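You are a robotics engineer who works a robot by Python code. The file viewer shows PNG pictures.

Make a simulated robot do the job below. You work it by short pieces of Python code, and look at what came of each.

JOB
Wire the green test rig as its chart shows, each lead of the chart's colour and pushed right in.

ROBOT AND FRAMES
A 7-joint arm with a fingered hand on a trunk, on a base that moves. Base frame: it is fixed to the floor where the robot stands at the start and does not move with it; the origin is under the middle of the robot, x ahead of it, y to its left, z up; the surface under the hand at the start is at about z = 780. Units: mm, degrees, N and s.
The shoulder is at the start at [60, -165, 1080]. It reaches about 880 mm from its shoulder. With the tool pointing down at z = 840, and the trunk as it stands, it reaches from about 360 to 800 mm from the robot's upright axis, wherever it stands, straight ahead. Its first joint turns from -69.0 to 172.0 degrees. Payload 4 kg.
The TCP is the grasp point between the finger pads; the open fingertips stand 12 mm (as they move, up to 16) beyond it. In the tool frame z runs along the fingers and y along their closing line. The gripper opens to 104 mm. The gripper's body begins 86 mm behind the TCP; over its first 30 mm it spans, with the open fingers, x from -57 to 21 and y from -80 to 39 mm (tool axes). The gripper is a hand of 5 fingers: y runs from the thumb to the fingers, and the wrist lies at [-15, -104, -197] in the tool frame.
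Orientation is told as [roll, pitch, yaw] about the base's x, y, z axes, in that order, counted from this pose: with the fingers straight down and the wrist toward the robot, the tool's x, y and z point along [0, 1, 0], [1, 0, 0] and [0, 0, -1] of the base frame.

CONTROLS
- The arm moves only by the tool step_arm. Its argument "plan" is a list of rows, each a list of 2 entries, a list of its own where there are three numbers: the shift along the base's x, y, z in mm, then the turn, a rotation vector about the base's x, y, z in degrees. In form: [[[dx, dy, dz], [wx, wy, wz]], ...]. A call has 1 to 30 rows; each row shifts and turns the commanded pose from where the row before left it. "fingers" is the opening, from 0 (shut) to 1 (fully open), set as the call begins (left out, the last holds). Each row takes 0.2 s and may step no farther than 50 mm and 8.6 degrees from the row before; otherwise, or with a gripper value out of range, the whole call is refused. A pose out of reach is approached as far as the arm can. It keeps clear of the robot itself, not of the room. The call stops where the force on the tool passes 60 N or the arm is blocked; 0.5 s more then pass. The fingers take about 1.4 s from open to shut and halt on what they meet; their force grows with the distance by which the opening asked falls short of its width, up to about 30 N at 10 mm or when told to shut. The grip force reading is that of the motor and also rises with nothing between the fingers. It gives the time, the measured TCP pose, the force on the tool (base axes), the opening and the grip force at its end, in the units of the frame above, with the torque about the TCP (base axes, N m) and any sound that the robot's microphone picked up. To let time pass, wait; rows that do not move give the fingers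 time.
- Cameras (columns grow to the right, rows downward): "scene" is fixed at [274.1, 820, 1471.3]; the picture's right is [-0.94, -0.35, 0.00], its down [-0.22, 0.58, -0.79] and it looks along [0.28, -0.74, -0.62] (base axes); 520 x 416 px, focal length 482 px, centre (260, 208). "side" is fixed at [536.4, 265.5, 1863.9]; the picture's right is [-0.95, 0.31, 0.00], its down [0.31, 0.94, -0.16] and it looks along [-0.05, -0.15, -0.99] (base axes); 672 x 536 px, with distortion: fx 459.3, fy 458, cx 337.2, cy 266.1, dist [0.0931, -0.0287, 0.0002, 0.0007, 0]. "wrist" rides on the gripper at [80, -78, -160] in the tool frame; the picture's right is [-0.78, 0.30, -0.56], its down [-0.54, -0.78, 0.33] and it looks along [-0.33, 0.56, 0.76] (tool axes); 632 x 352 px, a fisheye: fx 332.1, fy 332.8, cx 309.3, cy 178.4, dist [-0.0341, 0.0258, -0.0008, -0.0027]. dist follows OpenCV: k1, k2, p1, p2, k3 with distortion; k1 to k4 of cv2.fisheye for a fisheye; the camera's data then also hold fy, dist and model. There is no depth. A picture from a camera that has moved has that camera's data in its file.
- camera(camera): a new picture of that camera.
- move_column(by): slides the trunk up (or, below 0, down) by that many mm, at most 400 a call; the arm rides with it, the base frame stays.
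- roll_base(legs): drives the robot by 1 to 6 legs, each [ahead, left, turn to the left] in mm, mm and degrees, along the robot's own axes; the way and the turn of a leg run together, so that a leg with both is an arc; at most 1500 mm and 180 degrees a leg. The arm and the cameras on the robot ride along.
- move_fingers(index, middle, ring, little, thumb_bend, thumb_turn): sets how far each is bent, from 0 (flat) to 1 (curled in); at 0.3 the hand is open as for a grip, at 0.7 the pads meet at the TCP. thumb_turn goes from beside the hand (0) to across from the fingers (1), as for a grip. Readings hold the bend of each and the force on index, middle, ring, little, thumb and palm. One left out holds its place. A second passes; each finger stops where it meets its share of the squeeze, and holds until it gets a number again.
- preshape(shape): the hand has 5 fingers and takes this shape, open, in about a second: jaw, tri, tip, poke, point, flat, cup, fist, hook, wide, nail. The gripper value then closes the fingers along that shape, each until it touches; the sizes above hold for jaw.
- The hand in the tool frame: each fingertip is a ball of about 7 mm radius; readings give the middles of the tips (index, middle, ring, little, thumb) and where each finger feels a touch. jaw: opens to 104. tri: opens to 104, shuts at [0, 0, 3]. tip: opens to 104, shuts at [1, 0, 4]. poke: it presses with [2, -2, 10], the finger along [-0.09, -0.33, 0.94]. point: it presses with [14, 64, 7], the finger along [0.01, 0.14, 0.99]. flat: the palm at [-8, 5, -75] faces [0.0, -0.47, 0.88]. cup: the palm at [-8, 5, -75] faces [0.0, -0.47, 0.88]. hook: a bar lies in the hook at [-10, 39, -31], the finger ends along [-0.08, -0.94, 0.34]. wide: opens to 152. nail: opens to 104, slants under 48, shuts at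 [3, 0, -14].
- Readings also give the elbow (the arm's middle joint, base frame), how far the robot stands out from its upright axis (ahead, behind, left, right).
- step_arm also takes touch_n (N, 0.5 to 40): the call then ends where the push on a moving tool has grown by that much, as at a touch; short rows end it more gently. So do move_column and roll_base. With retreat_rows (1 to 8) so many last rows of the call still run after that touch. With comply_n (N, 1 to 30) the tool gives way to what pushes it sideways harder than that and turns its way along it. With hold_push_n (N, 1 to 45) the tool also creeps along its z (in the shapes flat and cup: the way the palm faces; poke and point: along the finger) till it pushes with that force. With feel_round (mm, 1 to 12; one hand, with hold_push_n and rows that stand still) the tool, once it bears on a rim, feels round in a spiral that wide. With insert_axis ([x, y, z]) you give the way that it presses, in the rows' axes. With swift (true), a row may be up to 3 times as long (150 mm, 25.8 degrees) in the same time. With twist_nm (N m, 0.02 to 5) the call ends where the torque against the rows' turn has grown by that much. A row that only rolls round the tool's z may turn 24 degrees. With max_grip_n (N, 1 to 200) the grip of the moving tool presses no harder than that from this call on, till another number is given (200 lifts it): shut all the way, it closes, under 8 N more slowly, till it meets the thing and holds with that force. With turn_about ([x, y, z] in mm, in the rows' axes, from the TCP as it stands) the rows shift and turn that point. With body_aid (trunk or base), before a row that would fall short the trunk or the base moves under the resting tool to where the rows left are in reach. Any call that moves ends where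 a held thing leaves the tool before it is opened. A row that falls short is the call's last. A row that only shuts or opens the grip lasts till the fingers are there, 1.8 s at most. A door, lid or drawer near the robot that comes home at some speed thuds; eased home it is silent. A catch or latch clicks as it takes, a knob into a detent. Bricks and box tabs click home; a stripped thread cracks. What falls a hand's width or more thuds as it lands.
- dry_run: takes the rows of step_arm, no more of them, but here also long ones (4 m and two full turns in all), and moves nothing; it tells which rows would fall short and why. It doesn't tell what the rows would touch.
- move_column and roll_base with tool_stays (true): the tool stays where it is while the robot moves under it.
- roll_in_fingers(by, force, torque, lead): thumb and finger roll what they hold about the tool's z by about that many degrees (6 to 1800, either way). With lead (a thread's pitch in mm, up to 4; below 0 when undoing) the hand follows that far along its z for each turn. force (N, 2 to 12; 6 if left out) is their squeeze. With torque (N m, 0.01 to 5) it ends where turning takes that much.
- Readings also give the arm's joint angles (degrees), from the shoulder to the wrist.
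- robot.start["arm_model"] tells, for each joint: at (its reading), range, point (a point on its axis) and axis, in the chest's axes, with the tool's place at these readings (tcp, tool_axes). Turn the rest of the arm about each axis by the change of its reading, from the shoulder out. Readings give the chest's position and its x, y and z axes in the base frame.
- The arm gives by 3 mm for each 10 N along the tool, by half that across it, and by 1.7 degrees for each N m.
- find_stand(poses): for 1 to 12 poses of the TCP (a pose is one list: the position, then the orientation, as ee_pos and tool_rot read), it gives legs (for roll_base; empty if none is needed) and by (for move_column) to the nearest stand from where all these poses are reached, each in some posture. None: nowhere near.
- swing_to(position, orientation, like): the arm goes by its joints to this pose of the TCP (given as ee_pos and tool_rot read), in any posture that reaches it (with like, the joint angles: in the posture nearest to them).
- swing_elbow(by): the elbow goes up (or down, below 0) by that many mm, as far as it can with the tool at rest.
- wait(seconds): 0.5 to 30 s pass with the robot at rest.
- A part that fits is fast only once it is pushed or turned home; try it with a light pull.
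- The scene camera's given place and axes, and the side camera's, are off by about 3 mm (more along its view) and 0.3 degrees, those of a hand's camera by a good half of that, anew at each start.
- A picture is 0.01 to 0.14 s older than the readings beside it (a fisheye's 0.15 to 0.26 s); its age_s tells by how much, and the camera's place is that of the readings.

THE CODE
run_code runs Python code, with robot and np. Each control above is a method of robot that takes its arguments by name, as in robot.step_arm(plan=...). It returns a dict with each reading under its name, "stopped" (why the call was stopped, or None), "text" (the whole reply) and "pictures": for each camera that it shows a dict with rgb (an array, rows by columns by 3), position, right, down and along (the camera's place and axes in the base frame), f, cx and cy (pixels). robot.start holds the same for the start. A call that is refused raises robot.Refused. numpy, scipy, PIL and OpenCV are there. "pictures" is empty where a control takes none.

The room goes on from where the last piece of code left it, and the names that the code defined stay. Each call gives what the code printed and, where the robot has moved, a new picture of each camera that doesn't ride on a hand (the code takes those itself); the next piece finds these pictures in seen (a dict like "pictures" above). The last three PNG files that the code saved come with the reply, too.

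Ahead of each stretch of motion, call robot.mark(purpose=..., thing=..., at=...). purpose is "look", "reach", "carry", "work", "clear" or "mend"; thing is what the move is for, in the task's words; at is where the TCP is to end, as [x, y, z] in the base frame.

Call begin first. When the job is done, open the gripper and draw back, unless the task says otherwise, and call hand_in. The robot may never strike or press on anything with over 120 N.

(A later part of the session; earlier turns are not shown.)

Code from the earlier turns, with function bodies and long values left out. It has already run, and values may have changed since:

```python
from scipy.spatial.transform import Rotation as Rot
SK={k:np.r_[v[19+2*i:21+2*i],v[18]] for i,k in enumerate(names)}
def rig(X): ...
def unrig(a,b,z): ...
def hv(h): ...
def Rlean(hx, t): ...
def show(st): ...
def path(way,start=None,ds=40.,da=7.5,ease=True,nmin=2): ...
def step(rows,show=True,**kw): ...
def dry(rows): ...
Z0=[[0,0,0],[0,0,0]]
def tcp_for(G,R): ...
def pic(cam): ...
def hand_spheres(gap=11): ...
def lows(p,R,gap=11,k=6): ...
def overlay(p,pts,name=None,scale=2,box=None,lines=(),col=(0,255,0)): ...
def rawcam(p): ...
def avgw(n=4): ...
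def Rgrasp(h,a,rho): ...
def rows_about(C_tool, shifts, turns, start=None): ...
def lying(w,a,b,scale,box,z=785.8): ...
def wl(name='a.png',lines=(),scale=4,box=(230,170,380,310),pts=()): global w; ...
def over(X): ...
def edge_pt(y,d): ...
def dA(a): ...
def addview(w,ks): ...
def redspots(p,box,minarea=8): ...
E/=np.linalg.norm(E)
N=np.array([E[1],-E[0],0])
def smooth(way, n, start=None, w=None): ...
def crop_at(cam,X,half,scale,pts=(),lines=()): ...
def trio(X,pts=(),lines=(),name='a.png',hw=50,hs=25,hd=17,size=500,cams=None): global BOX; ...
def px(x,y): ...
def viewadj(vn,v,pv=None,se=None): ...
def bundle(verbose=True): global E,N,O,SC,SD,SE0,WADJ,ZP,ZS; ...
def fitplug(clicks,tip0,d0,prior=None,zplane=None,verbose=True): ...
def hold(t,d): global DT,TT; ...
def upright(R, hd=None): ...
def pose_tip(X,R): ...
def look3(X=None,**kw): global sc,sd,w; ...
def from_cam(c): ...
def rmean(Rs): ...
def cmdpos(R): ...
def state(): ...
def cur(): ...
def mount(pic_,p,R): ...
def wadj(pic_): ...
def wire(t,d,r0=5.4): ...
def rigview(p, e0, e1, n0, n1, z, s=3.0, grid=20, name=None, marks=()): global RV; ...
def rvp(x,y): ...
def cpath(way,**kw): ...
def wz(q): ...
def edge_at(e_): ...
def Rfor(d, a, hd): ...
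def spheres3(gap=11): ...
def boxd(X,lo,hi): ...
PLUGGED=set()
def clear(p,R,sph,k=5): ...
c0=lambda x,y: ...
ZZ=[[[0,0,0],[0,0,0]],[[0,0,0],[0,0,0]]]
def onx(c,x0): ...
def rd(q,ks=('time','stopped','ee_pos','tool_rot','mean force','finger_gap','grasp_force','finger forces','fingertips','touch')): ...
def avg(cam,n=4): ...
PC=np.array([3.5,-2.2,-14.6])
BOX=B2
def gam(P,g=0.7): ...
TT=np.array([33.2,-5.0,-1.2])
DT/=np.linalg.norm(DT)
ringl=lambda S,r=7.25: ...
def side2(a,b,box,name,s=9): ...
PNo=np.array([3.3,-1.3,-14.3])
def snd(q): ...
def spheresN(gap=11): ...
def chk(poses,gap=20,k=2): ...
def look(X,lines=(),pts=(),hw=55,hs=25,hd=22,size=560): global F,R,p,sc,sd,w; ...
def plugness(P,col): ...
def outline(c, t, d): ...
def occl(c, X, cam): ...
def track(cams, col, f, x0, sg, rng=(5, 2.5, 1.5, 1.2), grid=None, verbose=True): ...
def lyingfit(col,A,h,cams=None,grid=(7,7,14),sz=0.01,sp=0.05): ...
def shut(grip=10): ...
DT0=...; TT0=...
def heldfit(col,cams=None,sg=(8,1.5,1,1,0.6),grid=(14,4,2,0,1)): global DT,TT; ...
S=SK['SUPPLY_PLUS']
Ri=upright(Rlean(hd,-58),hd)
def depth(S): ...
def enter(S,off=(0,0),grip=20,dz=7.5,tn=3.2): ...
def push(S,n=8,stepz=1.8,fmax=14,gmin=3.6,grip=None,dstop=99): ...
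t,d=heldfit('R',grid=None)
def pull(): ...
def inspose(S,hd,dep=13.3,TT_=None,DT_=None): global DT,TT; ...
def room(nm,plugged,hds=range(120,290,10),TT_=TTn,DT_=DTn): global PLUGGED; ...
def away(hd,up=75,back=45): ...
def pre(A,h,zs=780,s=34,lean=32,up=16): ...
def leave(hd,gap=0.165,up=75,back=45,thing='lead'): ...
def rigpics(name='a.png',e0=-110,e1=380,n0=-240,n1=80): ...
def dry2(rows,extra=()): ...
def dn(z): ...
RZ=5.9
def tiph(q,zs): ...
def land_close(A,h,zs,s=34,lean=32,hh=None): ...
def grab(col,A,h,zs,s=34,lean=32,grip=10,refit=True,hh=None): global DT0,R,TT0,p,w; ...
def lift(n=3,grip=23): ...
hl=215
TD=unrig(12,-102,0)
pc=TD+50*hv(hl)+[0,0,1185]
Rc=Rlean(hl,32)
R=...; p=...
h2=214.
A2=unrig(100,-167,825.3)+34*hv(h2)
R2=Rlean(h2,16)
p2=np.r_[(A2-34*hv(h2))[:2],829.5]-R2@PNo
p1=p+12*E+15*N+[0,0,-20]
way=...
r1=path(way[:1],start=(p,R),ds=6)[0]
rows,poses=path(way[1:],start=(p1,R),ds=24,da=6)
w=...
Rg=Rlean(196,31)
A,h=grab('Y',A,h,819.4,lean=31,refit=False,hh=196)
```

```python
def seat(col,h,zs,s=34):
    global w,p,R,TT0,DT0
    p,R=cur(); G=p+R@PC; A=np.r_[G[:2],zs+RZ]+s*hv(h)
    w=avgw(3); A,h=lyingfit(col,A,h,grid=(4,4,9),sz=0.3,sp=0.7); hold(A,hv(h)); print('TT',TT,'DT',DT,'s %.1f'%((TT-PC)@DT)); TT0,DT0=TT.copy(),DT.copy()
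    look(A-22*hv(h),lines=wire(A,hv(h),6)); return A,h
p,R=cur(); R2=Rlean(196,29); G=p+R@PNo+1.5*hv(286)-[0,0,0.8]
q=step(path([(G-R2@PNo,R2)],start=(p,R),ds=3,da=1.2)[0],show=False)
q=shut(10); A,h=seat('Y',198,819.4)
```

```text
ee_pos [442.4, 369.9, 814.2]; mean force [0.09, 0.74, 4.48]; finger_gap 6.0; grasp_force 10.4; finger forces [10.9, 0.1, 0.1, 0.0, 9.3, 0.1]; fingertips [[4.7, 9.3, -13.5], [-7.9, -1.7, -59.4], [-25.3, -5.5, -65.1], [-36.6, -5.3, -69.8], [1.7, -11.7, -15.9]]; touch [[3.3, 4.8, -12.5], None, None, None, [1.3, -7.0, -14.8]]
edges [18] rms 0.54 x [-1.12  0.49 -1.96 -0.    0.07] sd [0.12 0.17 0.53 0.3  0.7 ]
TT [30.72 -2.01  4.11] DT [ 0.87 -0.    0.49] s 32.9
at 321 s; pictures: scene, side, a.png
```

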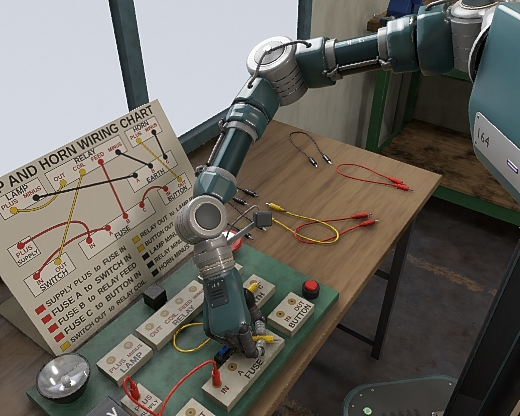

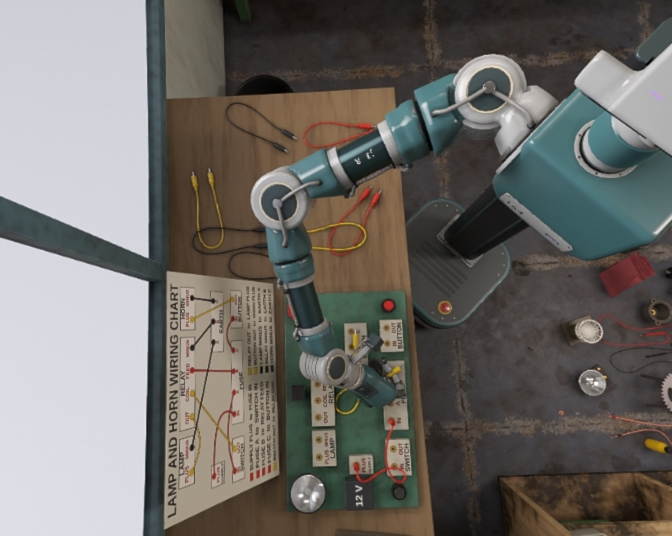

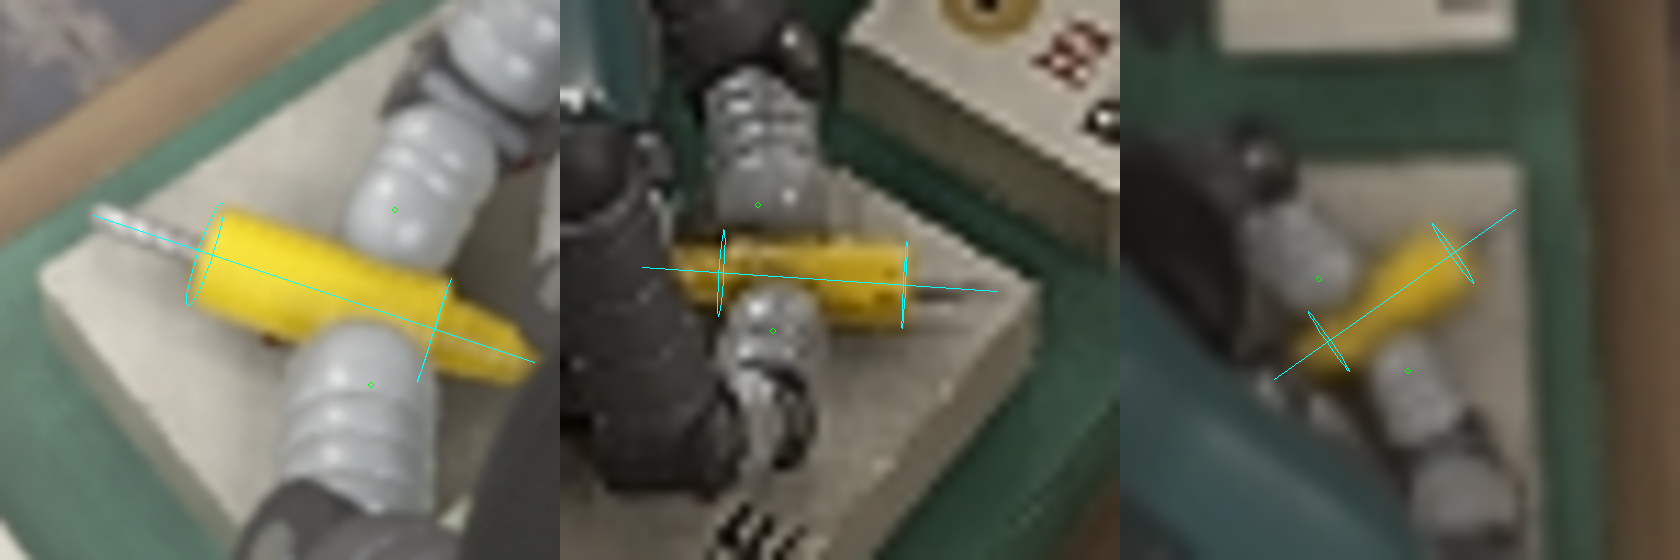

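```python
def toslot(nm,hd,col,mids,thing,grip=16,hov=13,go=True):
    global S,Ri,w,p,R,t,d
    S=SK[nm]; ph,Ri=inspose(S,hd,-hov); pe=inspose(S,hd,13.3)[0]; print('room at home',clear(pe,Ri,spheresN(7),4))
    p,R=cur(); way=[(p+[0,0,26],R)]+mids+[(ph+[0,0,32],Ri),(ph,Ri)]
    rows,poses=path(way,start=(p+[0,0,3],R),ds=27,da=7.2); chk(poses[2:],7); rows=[[[0,0,3],[0,0,0]]]+rows
    if not dry2(rows,dn(hov+14)) or not go: return False
    robot.mark(purpose='carry',thing=thing,at=pe.tolist())
    q=step(rows[:3],show=False); q=step(rows[3:]+ZZ+[Z0],max_grip_n=grip if q['grasp_force']<7 else 10,show=False); rd(q,('time','stopped','mean force','finger_gap','grasp_force','finger forces'))
    w=avgw(3); t,d=heldfit(col); print('tip-socket',t-S,'dir',d)
    look(t-8*d,lines=wire(t,d,6)+[ringl(S)],pts=[S],hw=55); return True
toslot('LAMP_PLUS',244,'Y',[(unrig(130,-135,915),Rlean(208,8)),(unrig(205,-60,930),Rlean(230,-35))],'yellow lead plug to LAMP PLUS')
```

```text
room at home [(12.3, 'ttip', 'LAMP'), (12.7, 'itip', 'LAMP'), (14.4, 'iDIP', 'LAMP'), (17.9, 'cam', 'board')]
least clearance [((25.5, 'itip', 'lamp'), 16), ((33.2, 'itip', 'lamp'), 15), ((35.4, 'itip', 'FUSE'), 0)]
time 326.3; stopped None; mean force [0.22, 0.15, -0.21]; finger_gap 5.9; grasp_force 9.9; finger forces [7.6, 0.0, 0.0, 0.1, 7.3, 0.0]
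edges [15] rms 0.95 x [-6.41  1.24  0.84  1.48 -1.02] sd [2.83 1.3  0.24 0.77 0.37]
held: TT [32.38 -2.3   2.41] a 22.9 b 1.1
tip-socket [-1.69 -2.65  9.2 ] dir [-0.06 -0.08 -0.99]
at 326 s; pictures: scene, side, a.png
```

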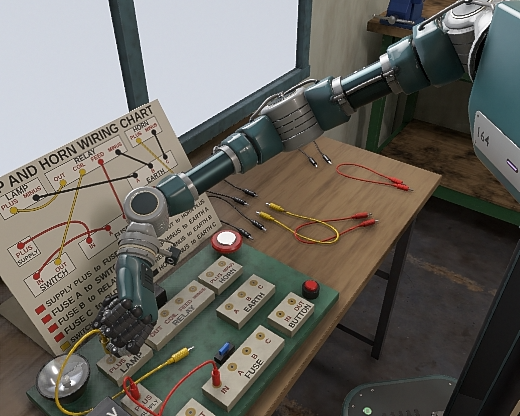

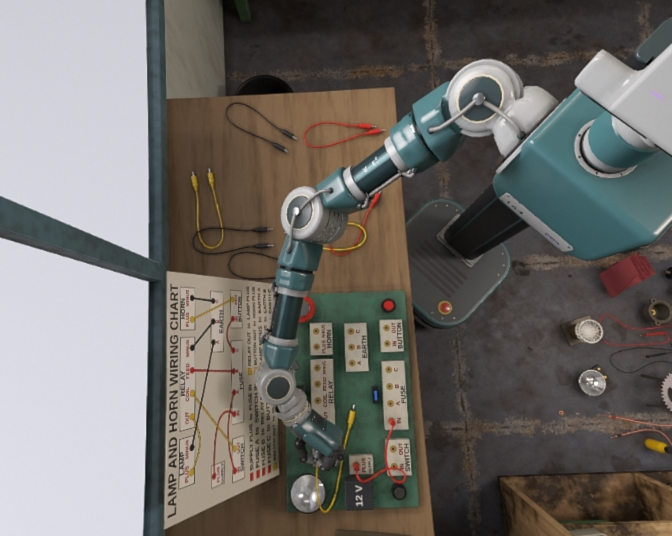

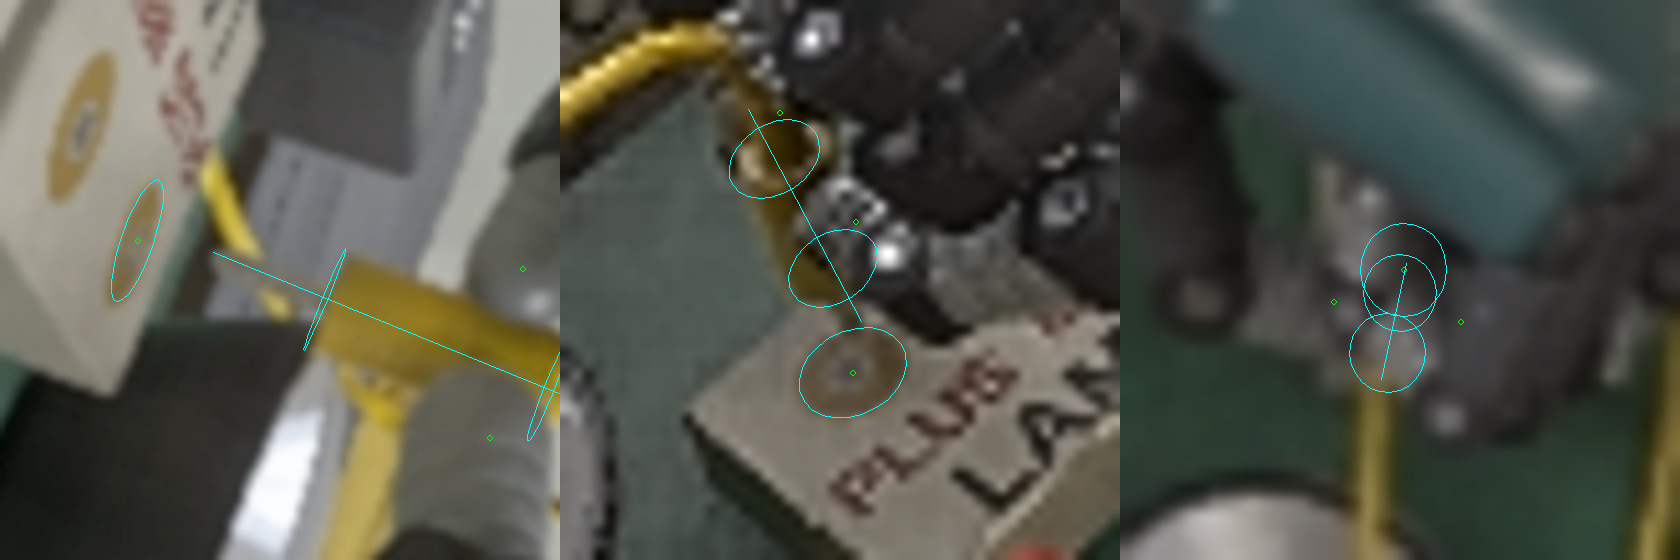

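```python
w=avgw(4); sc=avg('scene',4)
t0_=p+R@TT0; d0_=R@DT0
trio(t-16*d,hw=45,hs=20,size=800,cams=(gam(w),gam(sc)),lines=wire(t0_,d0_,6),pts=[S]); print(t0_-S,d0_,state()['parts'])
```

```text
[-0.93 -0.48  9.84] [ 0.01  0.01 -1.  ] (array([653.7, 496.4, 858. ]), array([653.48, 495.54, 856.93]), array([653.39, 496.21, 859.93]))
at 326 s; pictures: a.png
```

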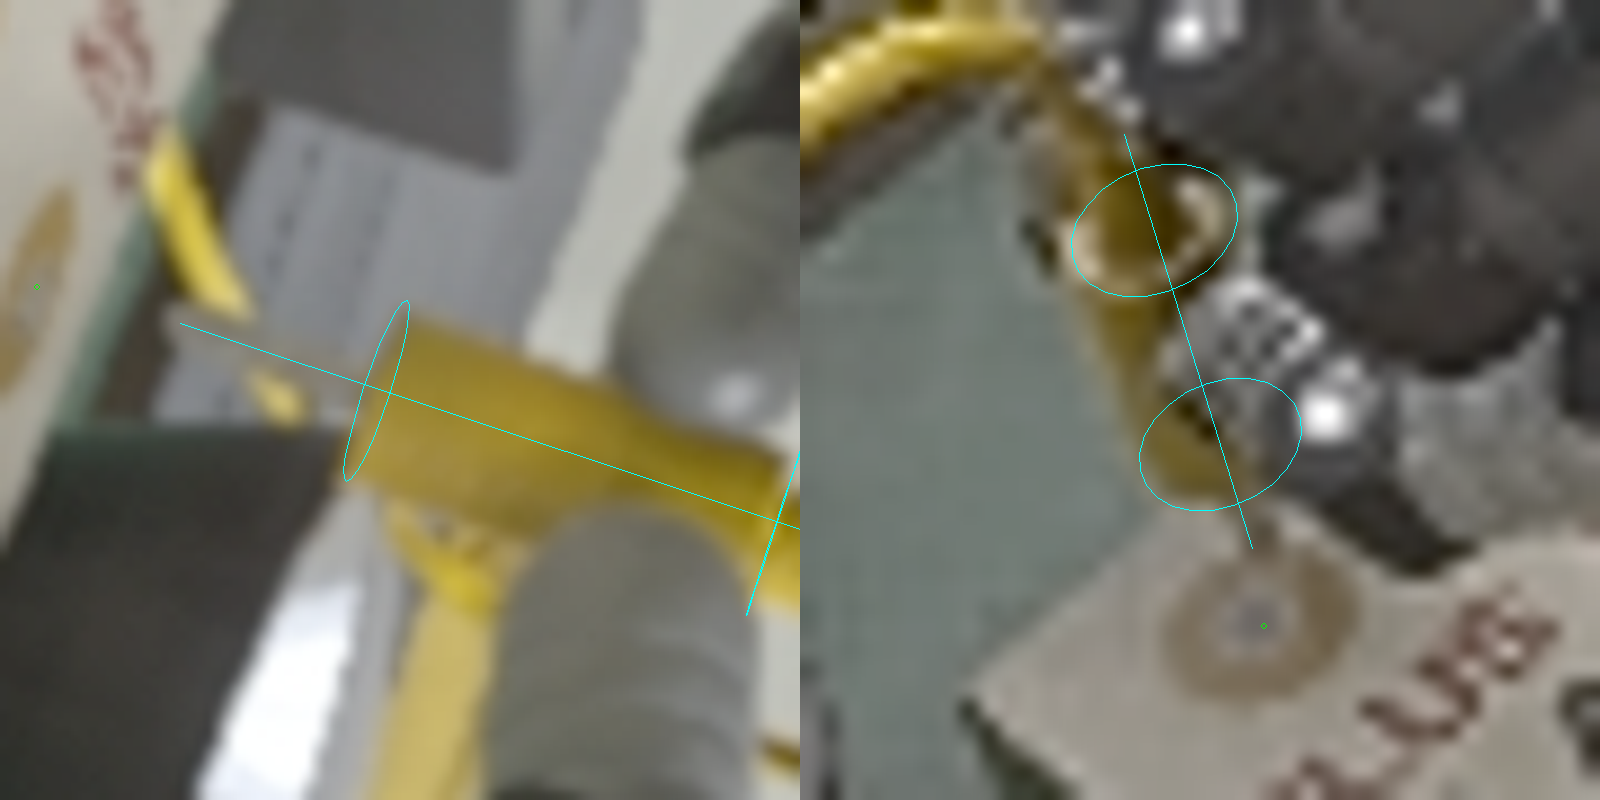

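```python
def pivot(da,du=0,dy=0):
    global TT,DT
    s0=(TT0-PC)@DT0; C=TT0-s0*DT0; uu=np.cross(DT0,[0,1,0]); uu/=np.linalg.norm(uu); yy=np.cross(uu,DT0); a=np.radians(da)
    DT=np.cos(a)*DT0+np.sin(a)*uu; TT=C+du*uu+dy*yy+(s0+0.5)*DT
def enter(S,hd,off=(0,0),grip=20,dz=6.5,tn=3.4):
    s_=state(); p_,R_=cur(); Ri=upright(R_,hd); t=p_+R_@TT; H=t[2]-S[2]; tg=S+np.r_[off,0]
    rows=path([(tg+[0,0,max(3.5,H*0.45)]-Ri@TT,Ri),(tg+[0,0,2]-Ri@TT,Ri)],start=(p_,R_),ds=4,da=2.2,ease=False)[0]
    n=int(round((2+dz)/1.2)); rows+=[[[0,0,-(2+dz)/n],[0,0,0]]]*n
    q=step(rows+ZZ,touch_n=tn,max_grip_n=grip,show=False)
    print('enter: stopped',q['stopped'] is not None,'depth %.1f'%depth(S),q.get('mean force'),q['wrist_force'],q['finger_gap'],q['finger forces'],snd(q)); return q
def lookS(col=None):
    p_,R_=cur(); t_=p_+R_@TT; d_=R_@DT; look(S+[0,0,14],lines=wire(t_,d_,6)+[ringl(S)],pts=[S],hw=48,hs=18); print('tip-socket',t_-S)
pivot(-5,1.0,-0.6); print(p+R@TT-S)
robot.mark(purpose='work',thing='yellow lead plug into LAMP PLUS',at=inspose(S,244)[0].tolist())
q=enter(S,244); lookS()
```

```text
[-1.24 -2.45  9.45]
enter: stopped False depth 4.9 [0.73, -0.63, 2.18] [-0.2, -1.0, 2.8] 4.3 [16.9, 0.0, 0.0, 0.0, 17.7, 0.0] []
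tip-socket [ 0.37 -0.16 -4.88]
at 329 s; pictures: scene, side, a.png
```

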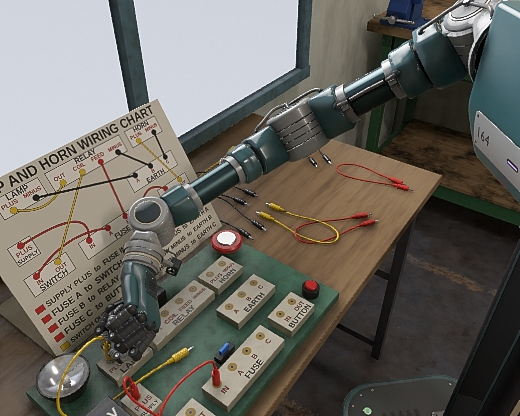

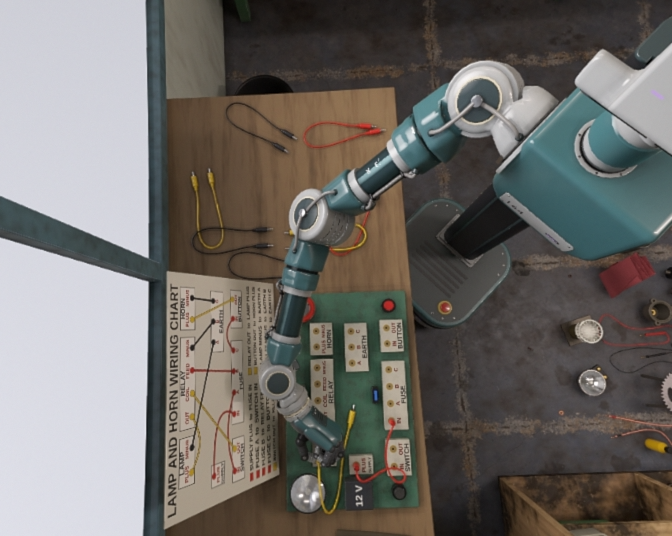

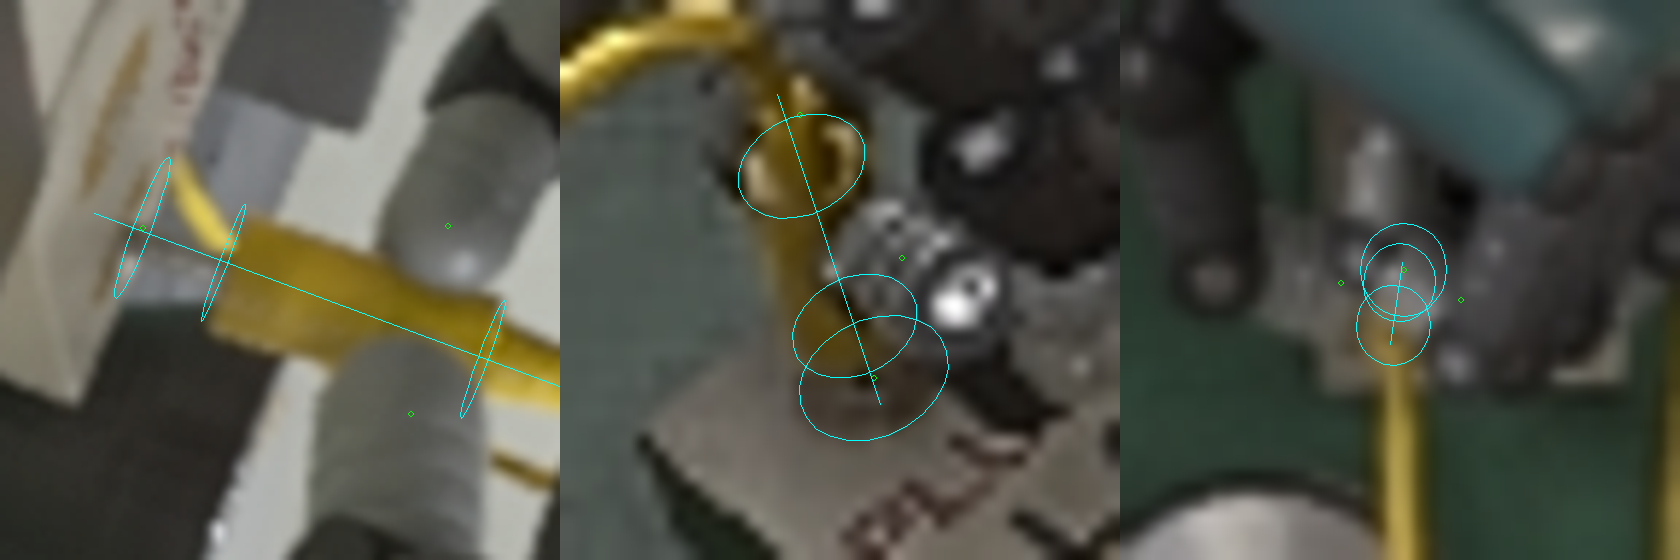

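```python
def home(S,grip=21):
    r_=push(S,n=10,stepz=2.2,fmax=15.5,gmin=2.8,grip=grip); print(r_)
    if r_=='snap': pull()
    else: lookS()
    return r_
r_=home(S)
if r_=='snap':
    PLUGGED.add('LAMP_PLUS'); leave(244,thing='yellow lead in LAMP PLUS',up=85,back=40); rigpics()
```

```text
depth 6.8 [0.86, 0.54, 3.79] 4.2 18.4 18.7 []
  depth 7.8 [0.14, -0.27, 4.07] 4.2 18.4 18.7 []
  depth 9.7 [-0.15, -0.4, 5.65] 4.2 18.7 18.3 []
  depth 9.0 [-0.11, -0.94, 7.57] 4.3 18.6 18.6 []
  depth 9.8 [0.74, -0.1, 9.98] 4.4 18.8 19.6 []
  depth 13.4 [0.93, -0.29, 9.1] 4.4 19.0 20.2 [('heard', 'snap')]
snap
pull [2.37, 0.5, -4.1] 4.4 []
left [0.3, 0.2, -0.2] [0.0, 0.0, 0.0, 0.0, 0.0, 0.0] []
at 339 s; pictures: scene, side, a.png
```

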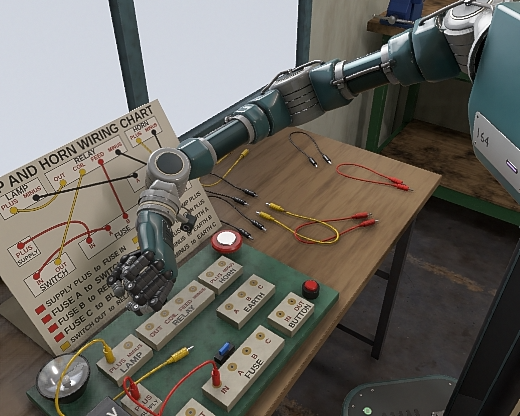

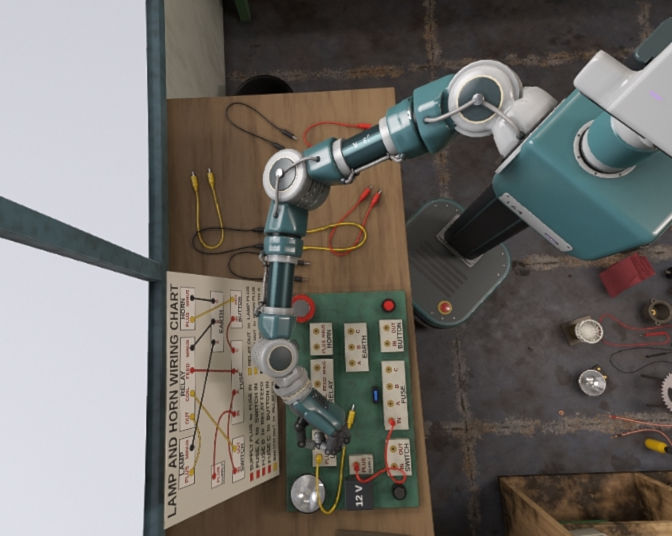

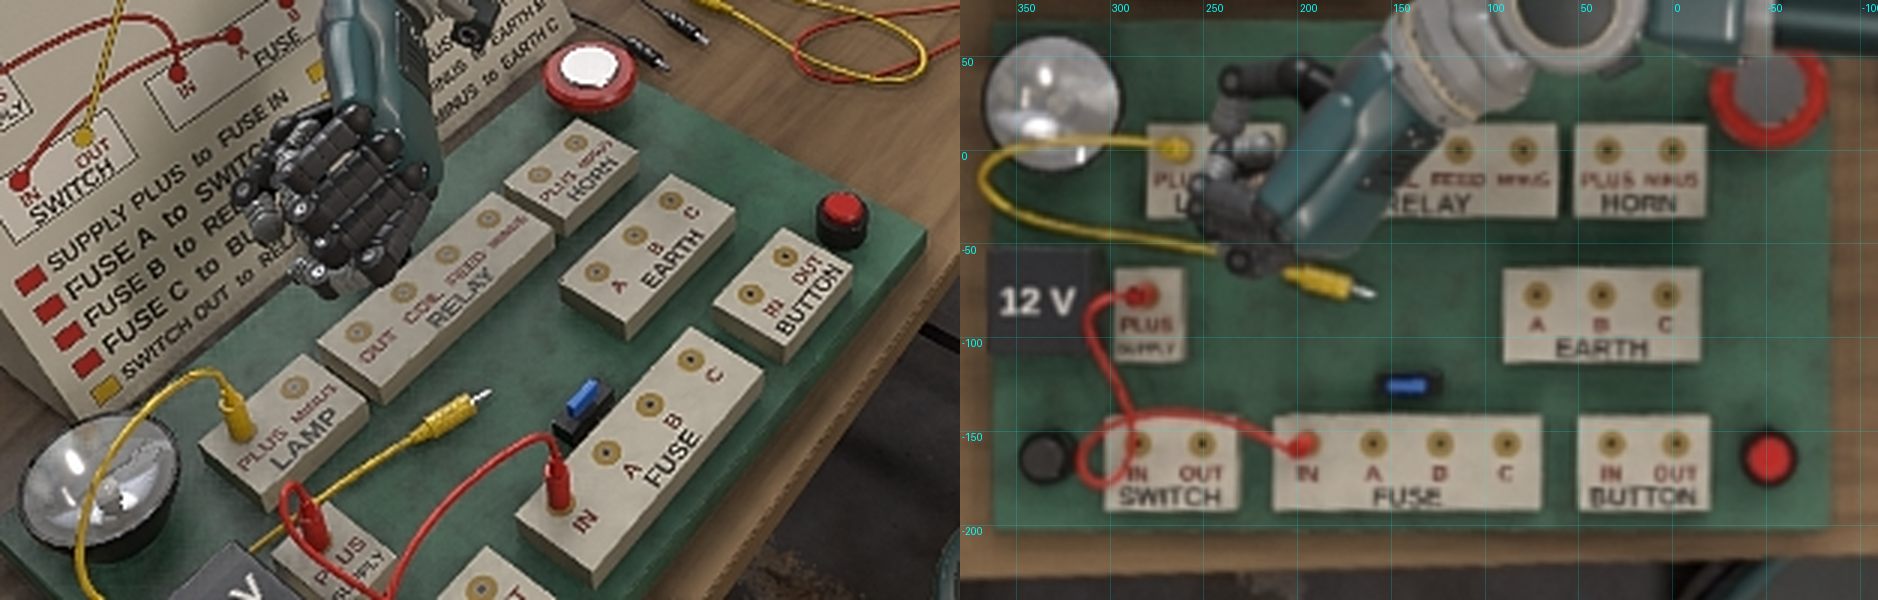

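```python
sd=avg('side',3); sc=avg('scene',3)
A=unrig(163,-78,807.9); h=241.
A,h=lyingfit('Y',A,h,cams=[sc,sd],grid=(8,8,12)); print(rig(A),h)
hh=198; G=A-24*hv(h); Rg=Rlean(hh,-4); pg=np.r_[G[:2],802+8.5]-Rg@PNo; print(clear(pg,Rg,spheresN(24),6))
way=[(pg+[0,0,85],Rlean(215,-32)),(pg+[0,0,40],Rlean(201,-9)),(pg+[0,0,16],Rg)]
rows,poses=path(way,ds=22,da=7); chk(poses,24)
if dry2(rows,dn(17)):
    robot.mark(purpose='reach',thing='yellow lead, second plug',at=pg.tolist())
    q=step(rows+ZZ+[Z0],fingers=0.23,show=False); w=avgw(3); A,h=lyingfit('Y',A,h); print(rig(A),h,q['finger_gap']); look(A-22*hv(h),lines=wire(A,hv(h),6),hw=65)
```

```text
edges [25, 19] rms 0.42 x [ 1.4   1.34 -4.21  0.    0.  ] sd [0.44 0.33 1.46 0.01 0.05]
[162.44 -81.54 807.9 ] 236.78517840177494
[(0.7, 'itip', 'board'), (1.2, 'ttip', 'board'), (5.0, 'iDIP', 'board'), (5.9, 'tIP', 'board'), (6.7, 'tIP', 'RELAY'), (9.5, 'tP1', 'RELAY')]
least clearance [((11.8, 'tIP', 'RELAY'), 12), ((18.4, 'tIP', 'RELAY'), 11), ((33.8, 'tIP', 'RELAY'), 10)]
edges [20] rms 0.83 x [-1.02 -1.86  0.33  0.    0.  ] sd [0.21 0.1  0.38 0.01 0.05]
[162.83 -79.32 807.9 ] 237.11100296227863 23.2
at 342 s; pictures: scene, side, a.png
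```

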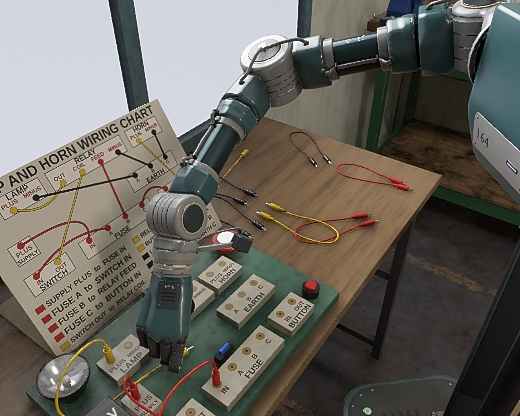

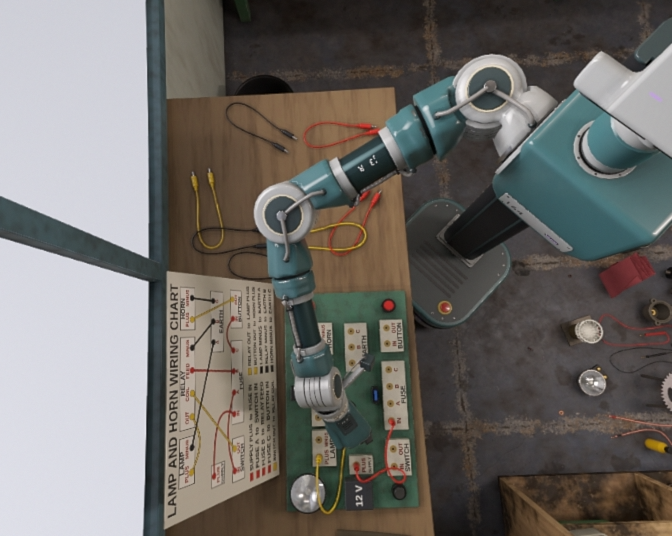

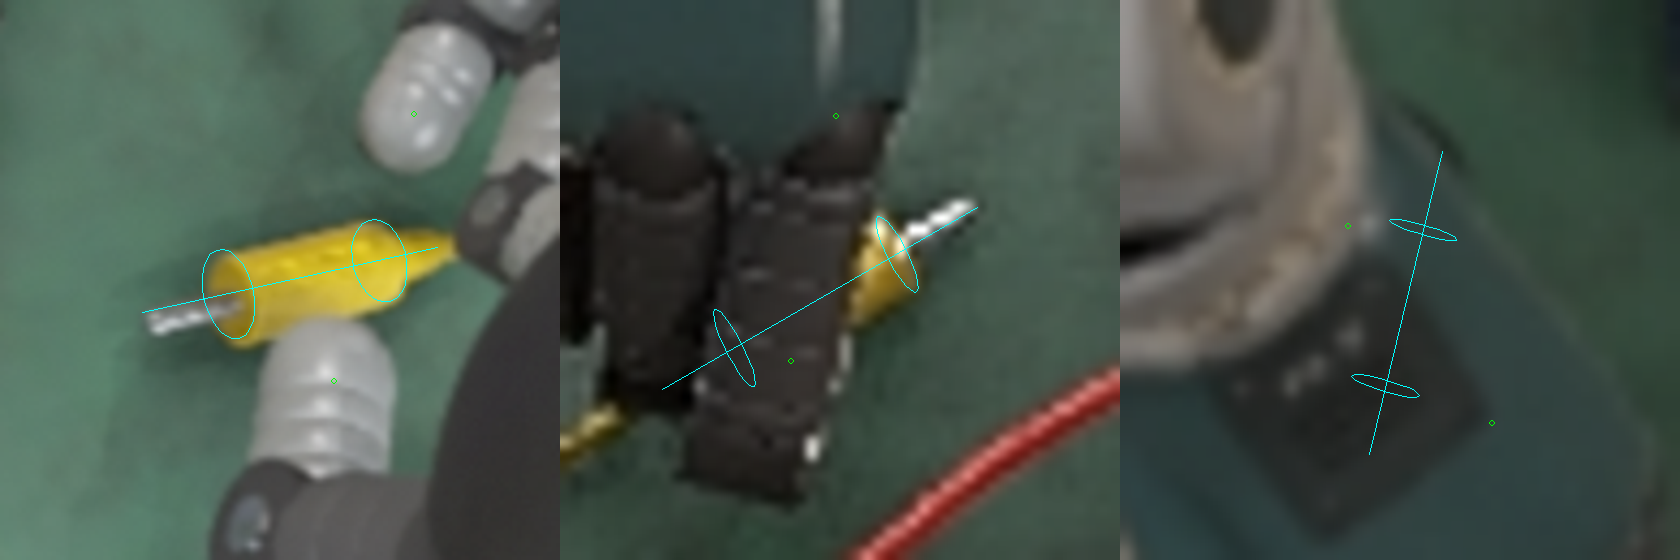

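```python
q=land_close(A,h,802,s=27,lean=-4,hh=199)
if max(q['finger forces'][1:4])<0.8 and np.mean(tiph(q,802))<11:
    q=shut(10); A,h=seat('Y',203,802,s=27)
```

```text
landed True tip heights [7.0, 8.1] [0.4, -0.5, 2.1] [2.0, 0.0, 0.0, 0.0, 0.0, 0.2] [[6.1, 14.6, -6.6], None, None, None, None]
ee_pos [563.3, 435.1, 795.3]; mean force [0.15, 0.96, 2.12]; finger_gap 8.8; grasp_force 10.0; finger forces [8.7, 0.1, 0.0, 0.0, 6.2, 0.1]; fingertips [[3.9, 10.0, -14.2], [-9.4, -4.0, -53.8], [-24.9, -6.6, -60.5], [-35.9, -7.8, -66.1], [2.2, -12.2, -15.6]]; touch [[2.5, 8.2, -11.8], None, None, None, [4.0, -6.5, -14.7]]
edges [14] rms 0.30 x [-1.41  0.94  3.28  0.    0.  ] sd [0.21 0.19 0.55 0.3  0.7 ]
TT [ 28.99  -4.56 -14.84] DT [ 0.99 -0.13 -0.07] s 25.5
at 346 s; pictures: scene, side, a.png
```

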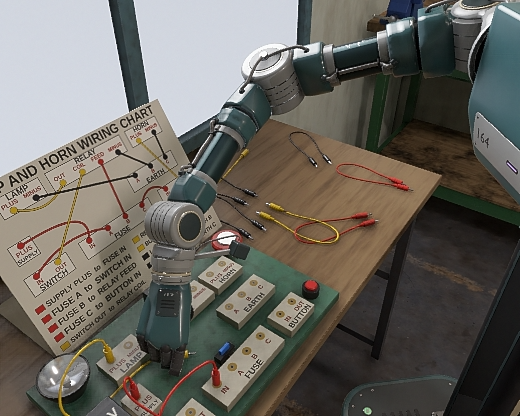

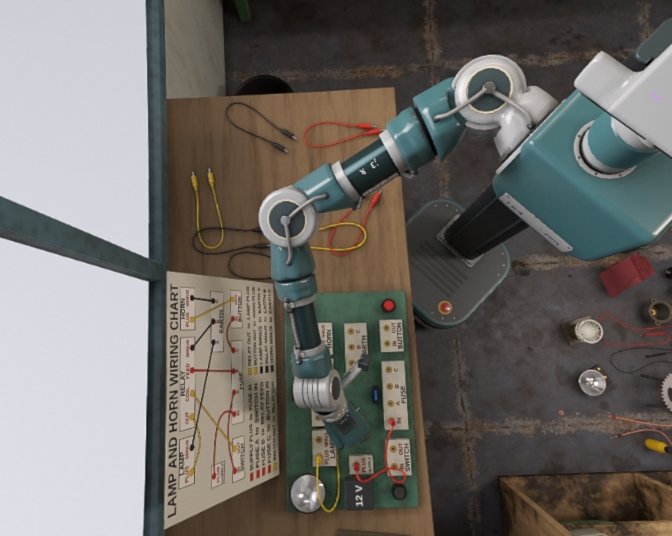

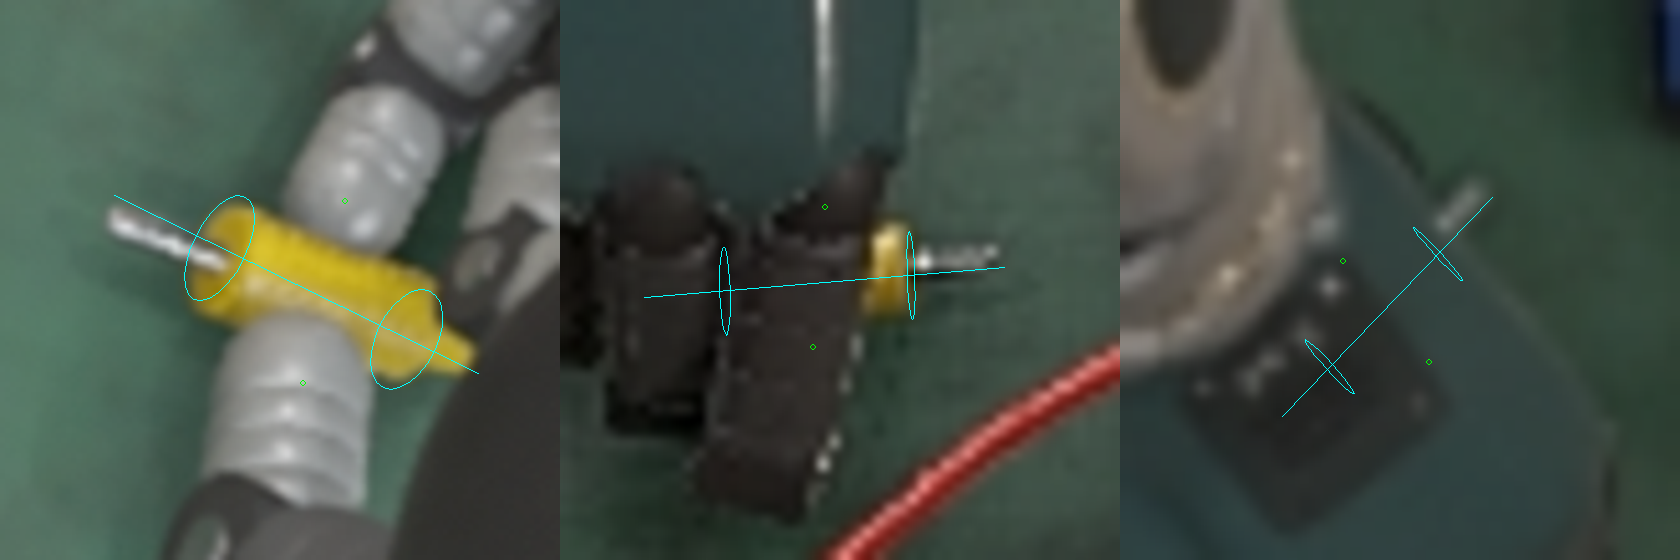

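```python
p,R=cur(); R2=Rlean(222,-3); G2=unrig(48,-91,828.2); p2=G2-R2@PNo
way=[(p+[0,0,30],R),(unrig(135,-92,850),Rlean(210,-4)),(p2+[0,0,22]+12*E,R2),(p2+[0,0,1.5],R2)]
rows,poses=path(way,start=(p+[0,0,3],R),ds=20,da=6); rows=[[[0,0,3],[0,0,0]]]+rows
if dry2(rows):
    robot.mark(purpose='carry',thing='yellow lead, second plug',at=p2.tolist())
    q=step(rows+ZZ,show=False); rd(q); rigpics()
```

```text
time 348.7; stopped None; ee_pos [505.2, 305.6, 815.6]; tool_rot [-3.1, 0.1, 132.1]; mean force [-0.27, 0.45, 0.27]; finger_gap 6.4; grasp_force 9.8; finger forces [7.7, 0.1, 0.0, 0.0, 7.6, 0.0]; fingertips [[4.4, 8.4, -14.0], [-8.5, -1.8, -59.1], [-24.9, -3.8, -64.8], [-37.0, -4.7, -70.7], [3.3, -12.6, -15.0]]; touch [[3.0, 5.4, -13.5], None, None, None, [3.6, -7.1, -14.4]]
at 349 s; pictures: scene, side, a.png
```

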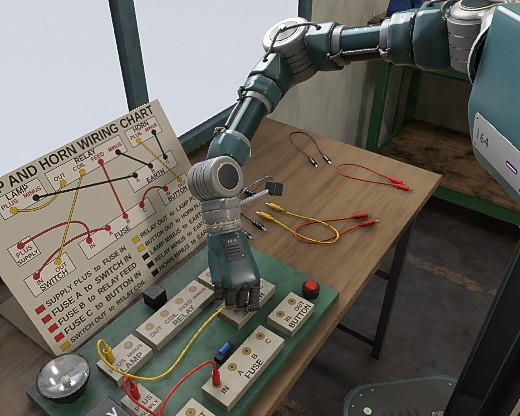

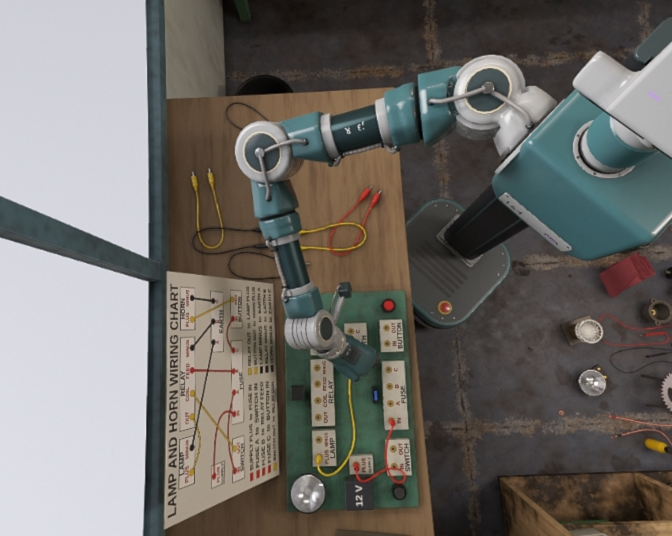

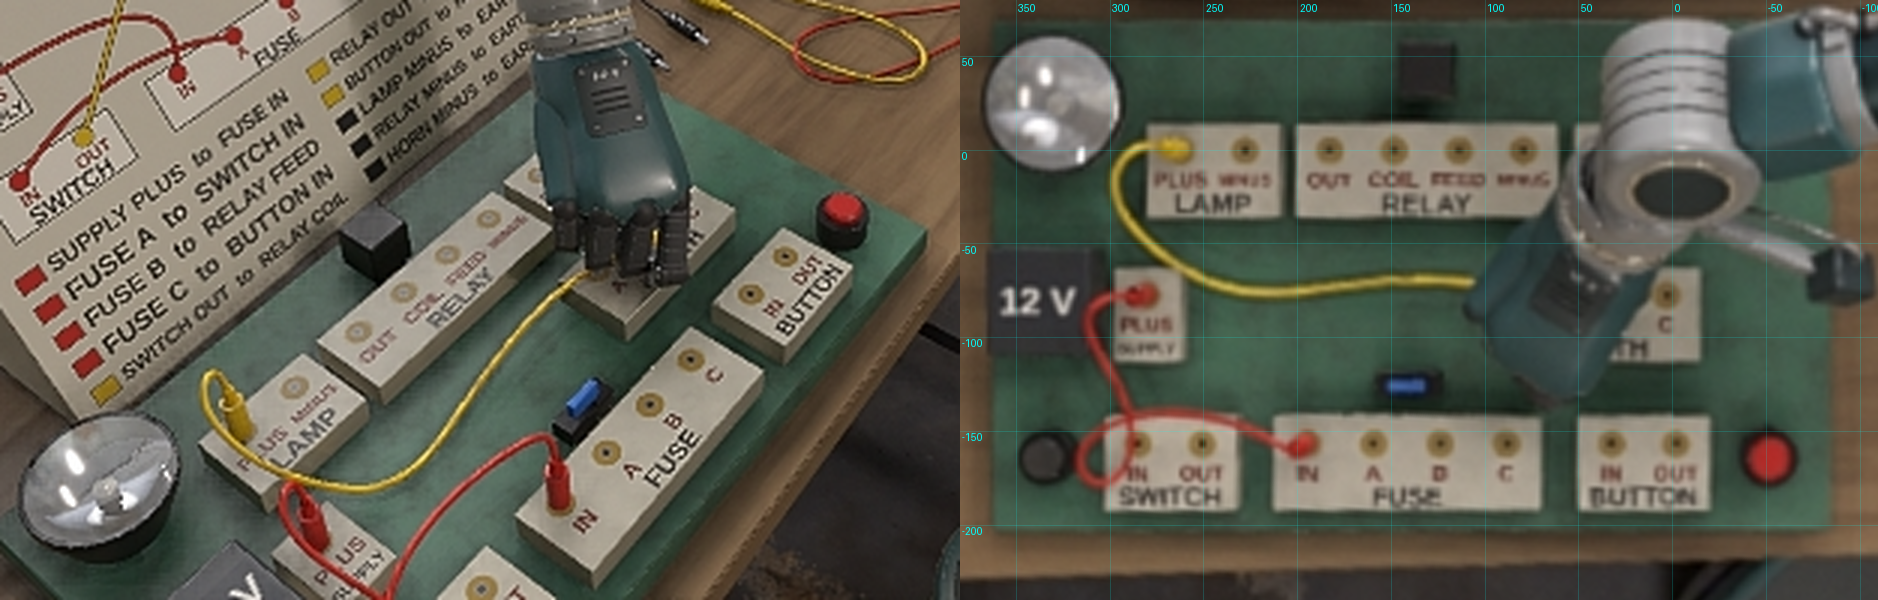

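```python
p,R=cur(); h2=232.; G3=p+R@PNo-9*hv(h2); R3=Rlean(230,31); p3=np.r_[G3[:2],831.5]-R3@PNo
robot.mark(purpose='reach',thing='yellow lead, second plug',at=(p3-[0,0,4]).tolist())
q=step(dn(1.5)+[Z0],show=False)
q=step([Z0]+cpath([(p3,R3)],ds=8,da=6)+ZZ,fingers=0.17,show=False); rd(q,('stopped','finger forces','finger_gap'))
w=avgw(3); A,h=lyingfit('Y',np.r_[G3[:2],825.3]+34*hv(h2),h2,grid=(12,6,16)); print(rig(A),h); look(A-22*hv(h),lines=wire(A,hv(h),6))
```

```text
stopped None; finger forces [0.0, 0.1, 0.1, 0.1, 0.1, 0.0]; finger_gap 17.8
edges [11] rms 0.60 x [-11.45   0.79  16.93   0.    -0.  ] sd [0.17 0.13 1.02 0.01 0.05]
[ 33.59 -88.27 825.3 ] 248.9265227873378
at 353 s; pictures: scene, side, a.png
```

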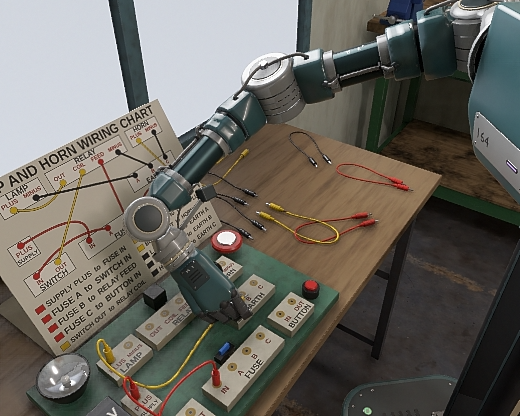

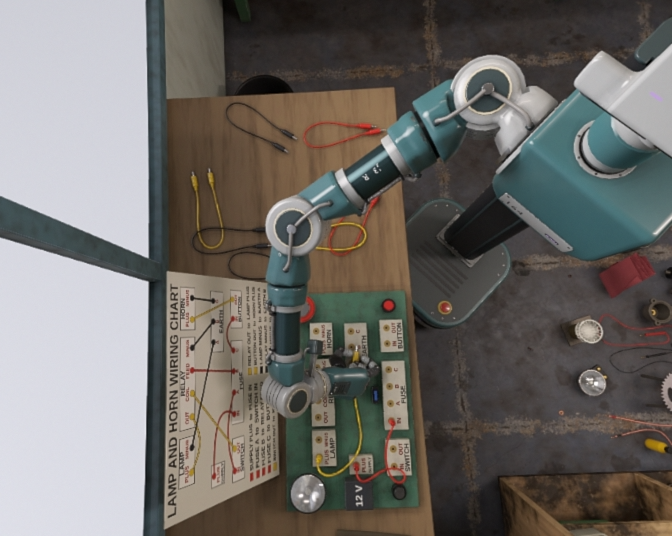

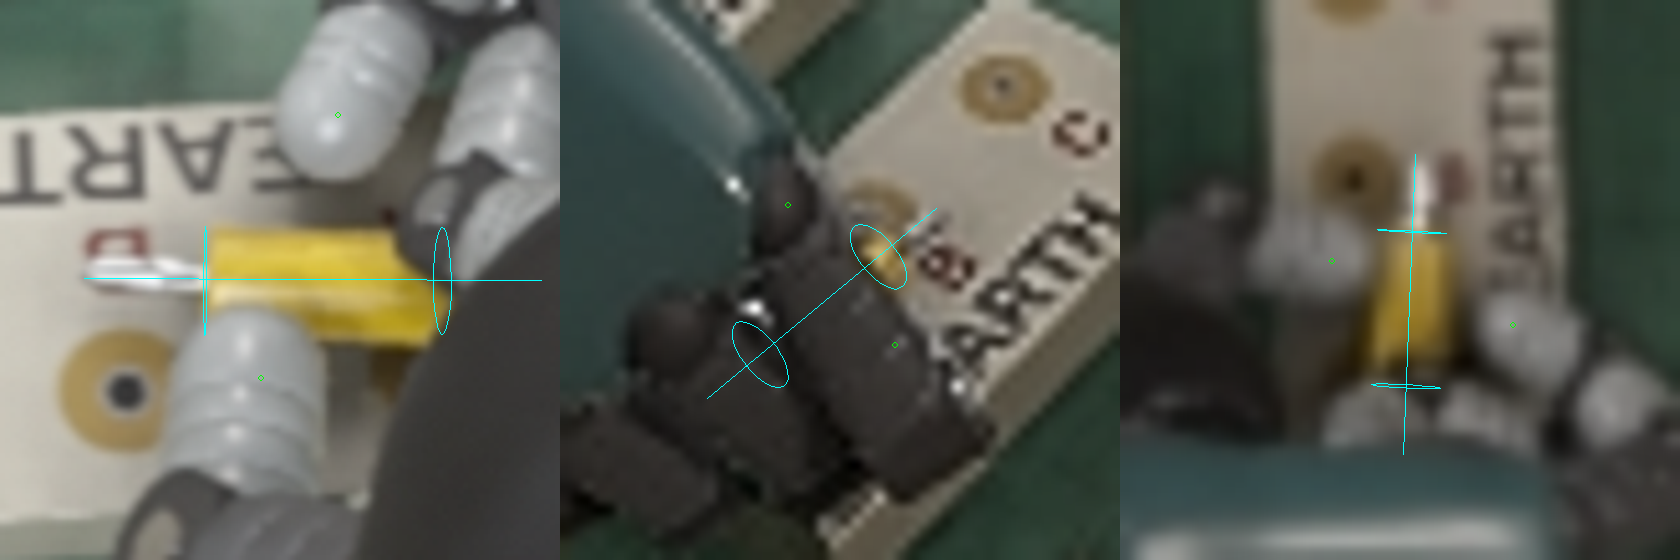

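```python
Rg=Rlean(241,37); pg=np.r_[(A-34*hv(h))[:2],828]-Rg@PNo; print(clear(pg,Rg,spheresN(18),6)); p,R=cur()
if dry2([[(pg-p).tolist(),np.degrees(Rot.from_matrix(Rg@R.T).as_rotvec()).tolist()]]):
    q=land_close(A,h,819.4,s=34,lean=37,hh=241)
    if max(q['finger forces'][1:4])<0.8 and np.mean(tiph(q,819.4))<11: q=shut(10); A,h=seat('Y',244,819.4)
    else: look(A-22*hv(h),lines=wire(A,hv(h),6))
```

```text
[(0.8, 'itip', 'EARTH'), (1.0, 'ttip', 'EARTH'), (4.1, 'iDIP', 'EARTH'), (5.7, 'rPIP', 'fuse'), (8.8, 'tIP', 'RELAY'), (8.9, 'mPIP', 'EARTH')]
landed True tip heights [9.0, 9.7] [-0.4, 0.9, 2.2] [0.7, 0.2, 0.0, 0.1, 1.0, 0.1] [[-2.6, 18.6, -8.5], [-11.3, 5.0, -24.5], None, None, [-2.1, -19.6, -8.3]]
ee_pos [510.6, 314.2, 814.5]; mean force [0.41, 0.28, 2.18]; finger_gap 8.4; grasp_force 7.3; finger forces [5.5, 0.0, 0.0, 0.0, 6.3, 0.0]; fingertips [[4.0, 9.6, -14.2], [-9.8, -4.5, -53.2], [-24.4, -7.2, -60.6], [-36.9, -8.4, -65.7], [2.7, -12.7, -16.5]]; touch [[2.2, 7.7, -12.1], None, None, None, [0.4, -9.1, -13.2]]
edges [16] rms 0.38 x [-3.59  1.75 -3.5   0.02 -0.04] sd [0.13 0.17 0.51 0.3  0.7 ]
TT [26.5  -0.46  5.57] DT [0.8  0.01 0.6 ] s 30.5
at 356 s; pictures: scene, side, a.png
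```

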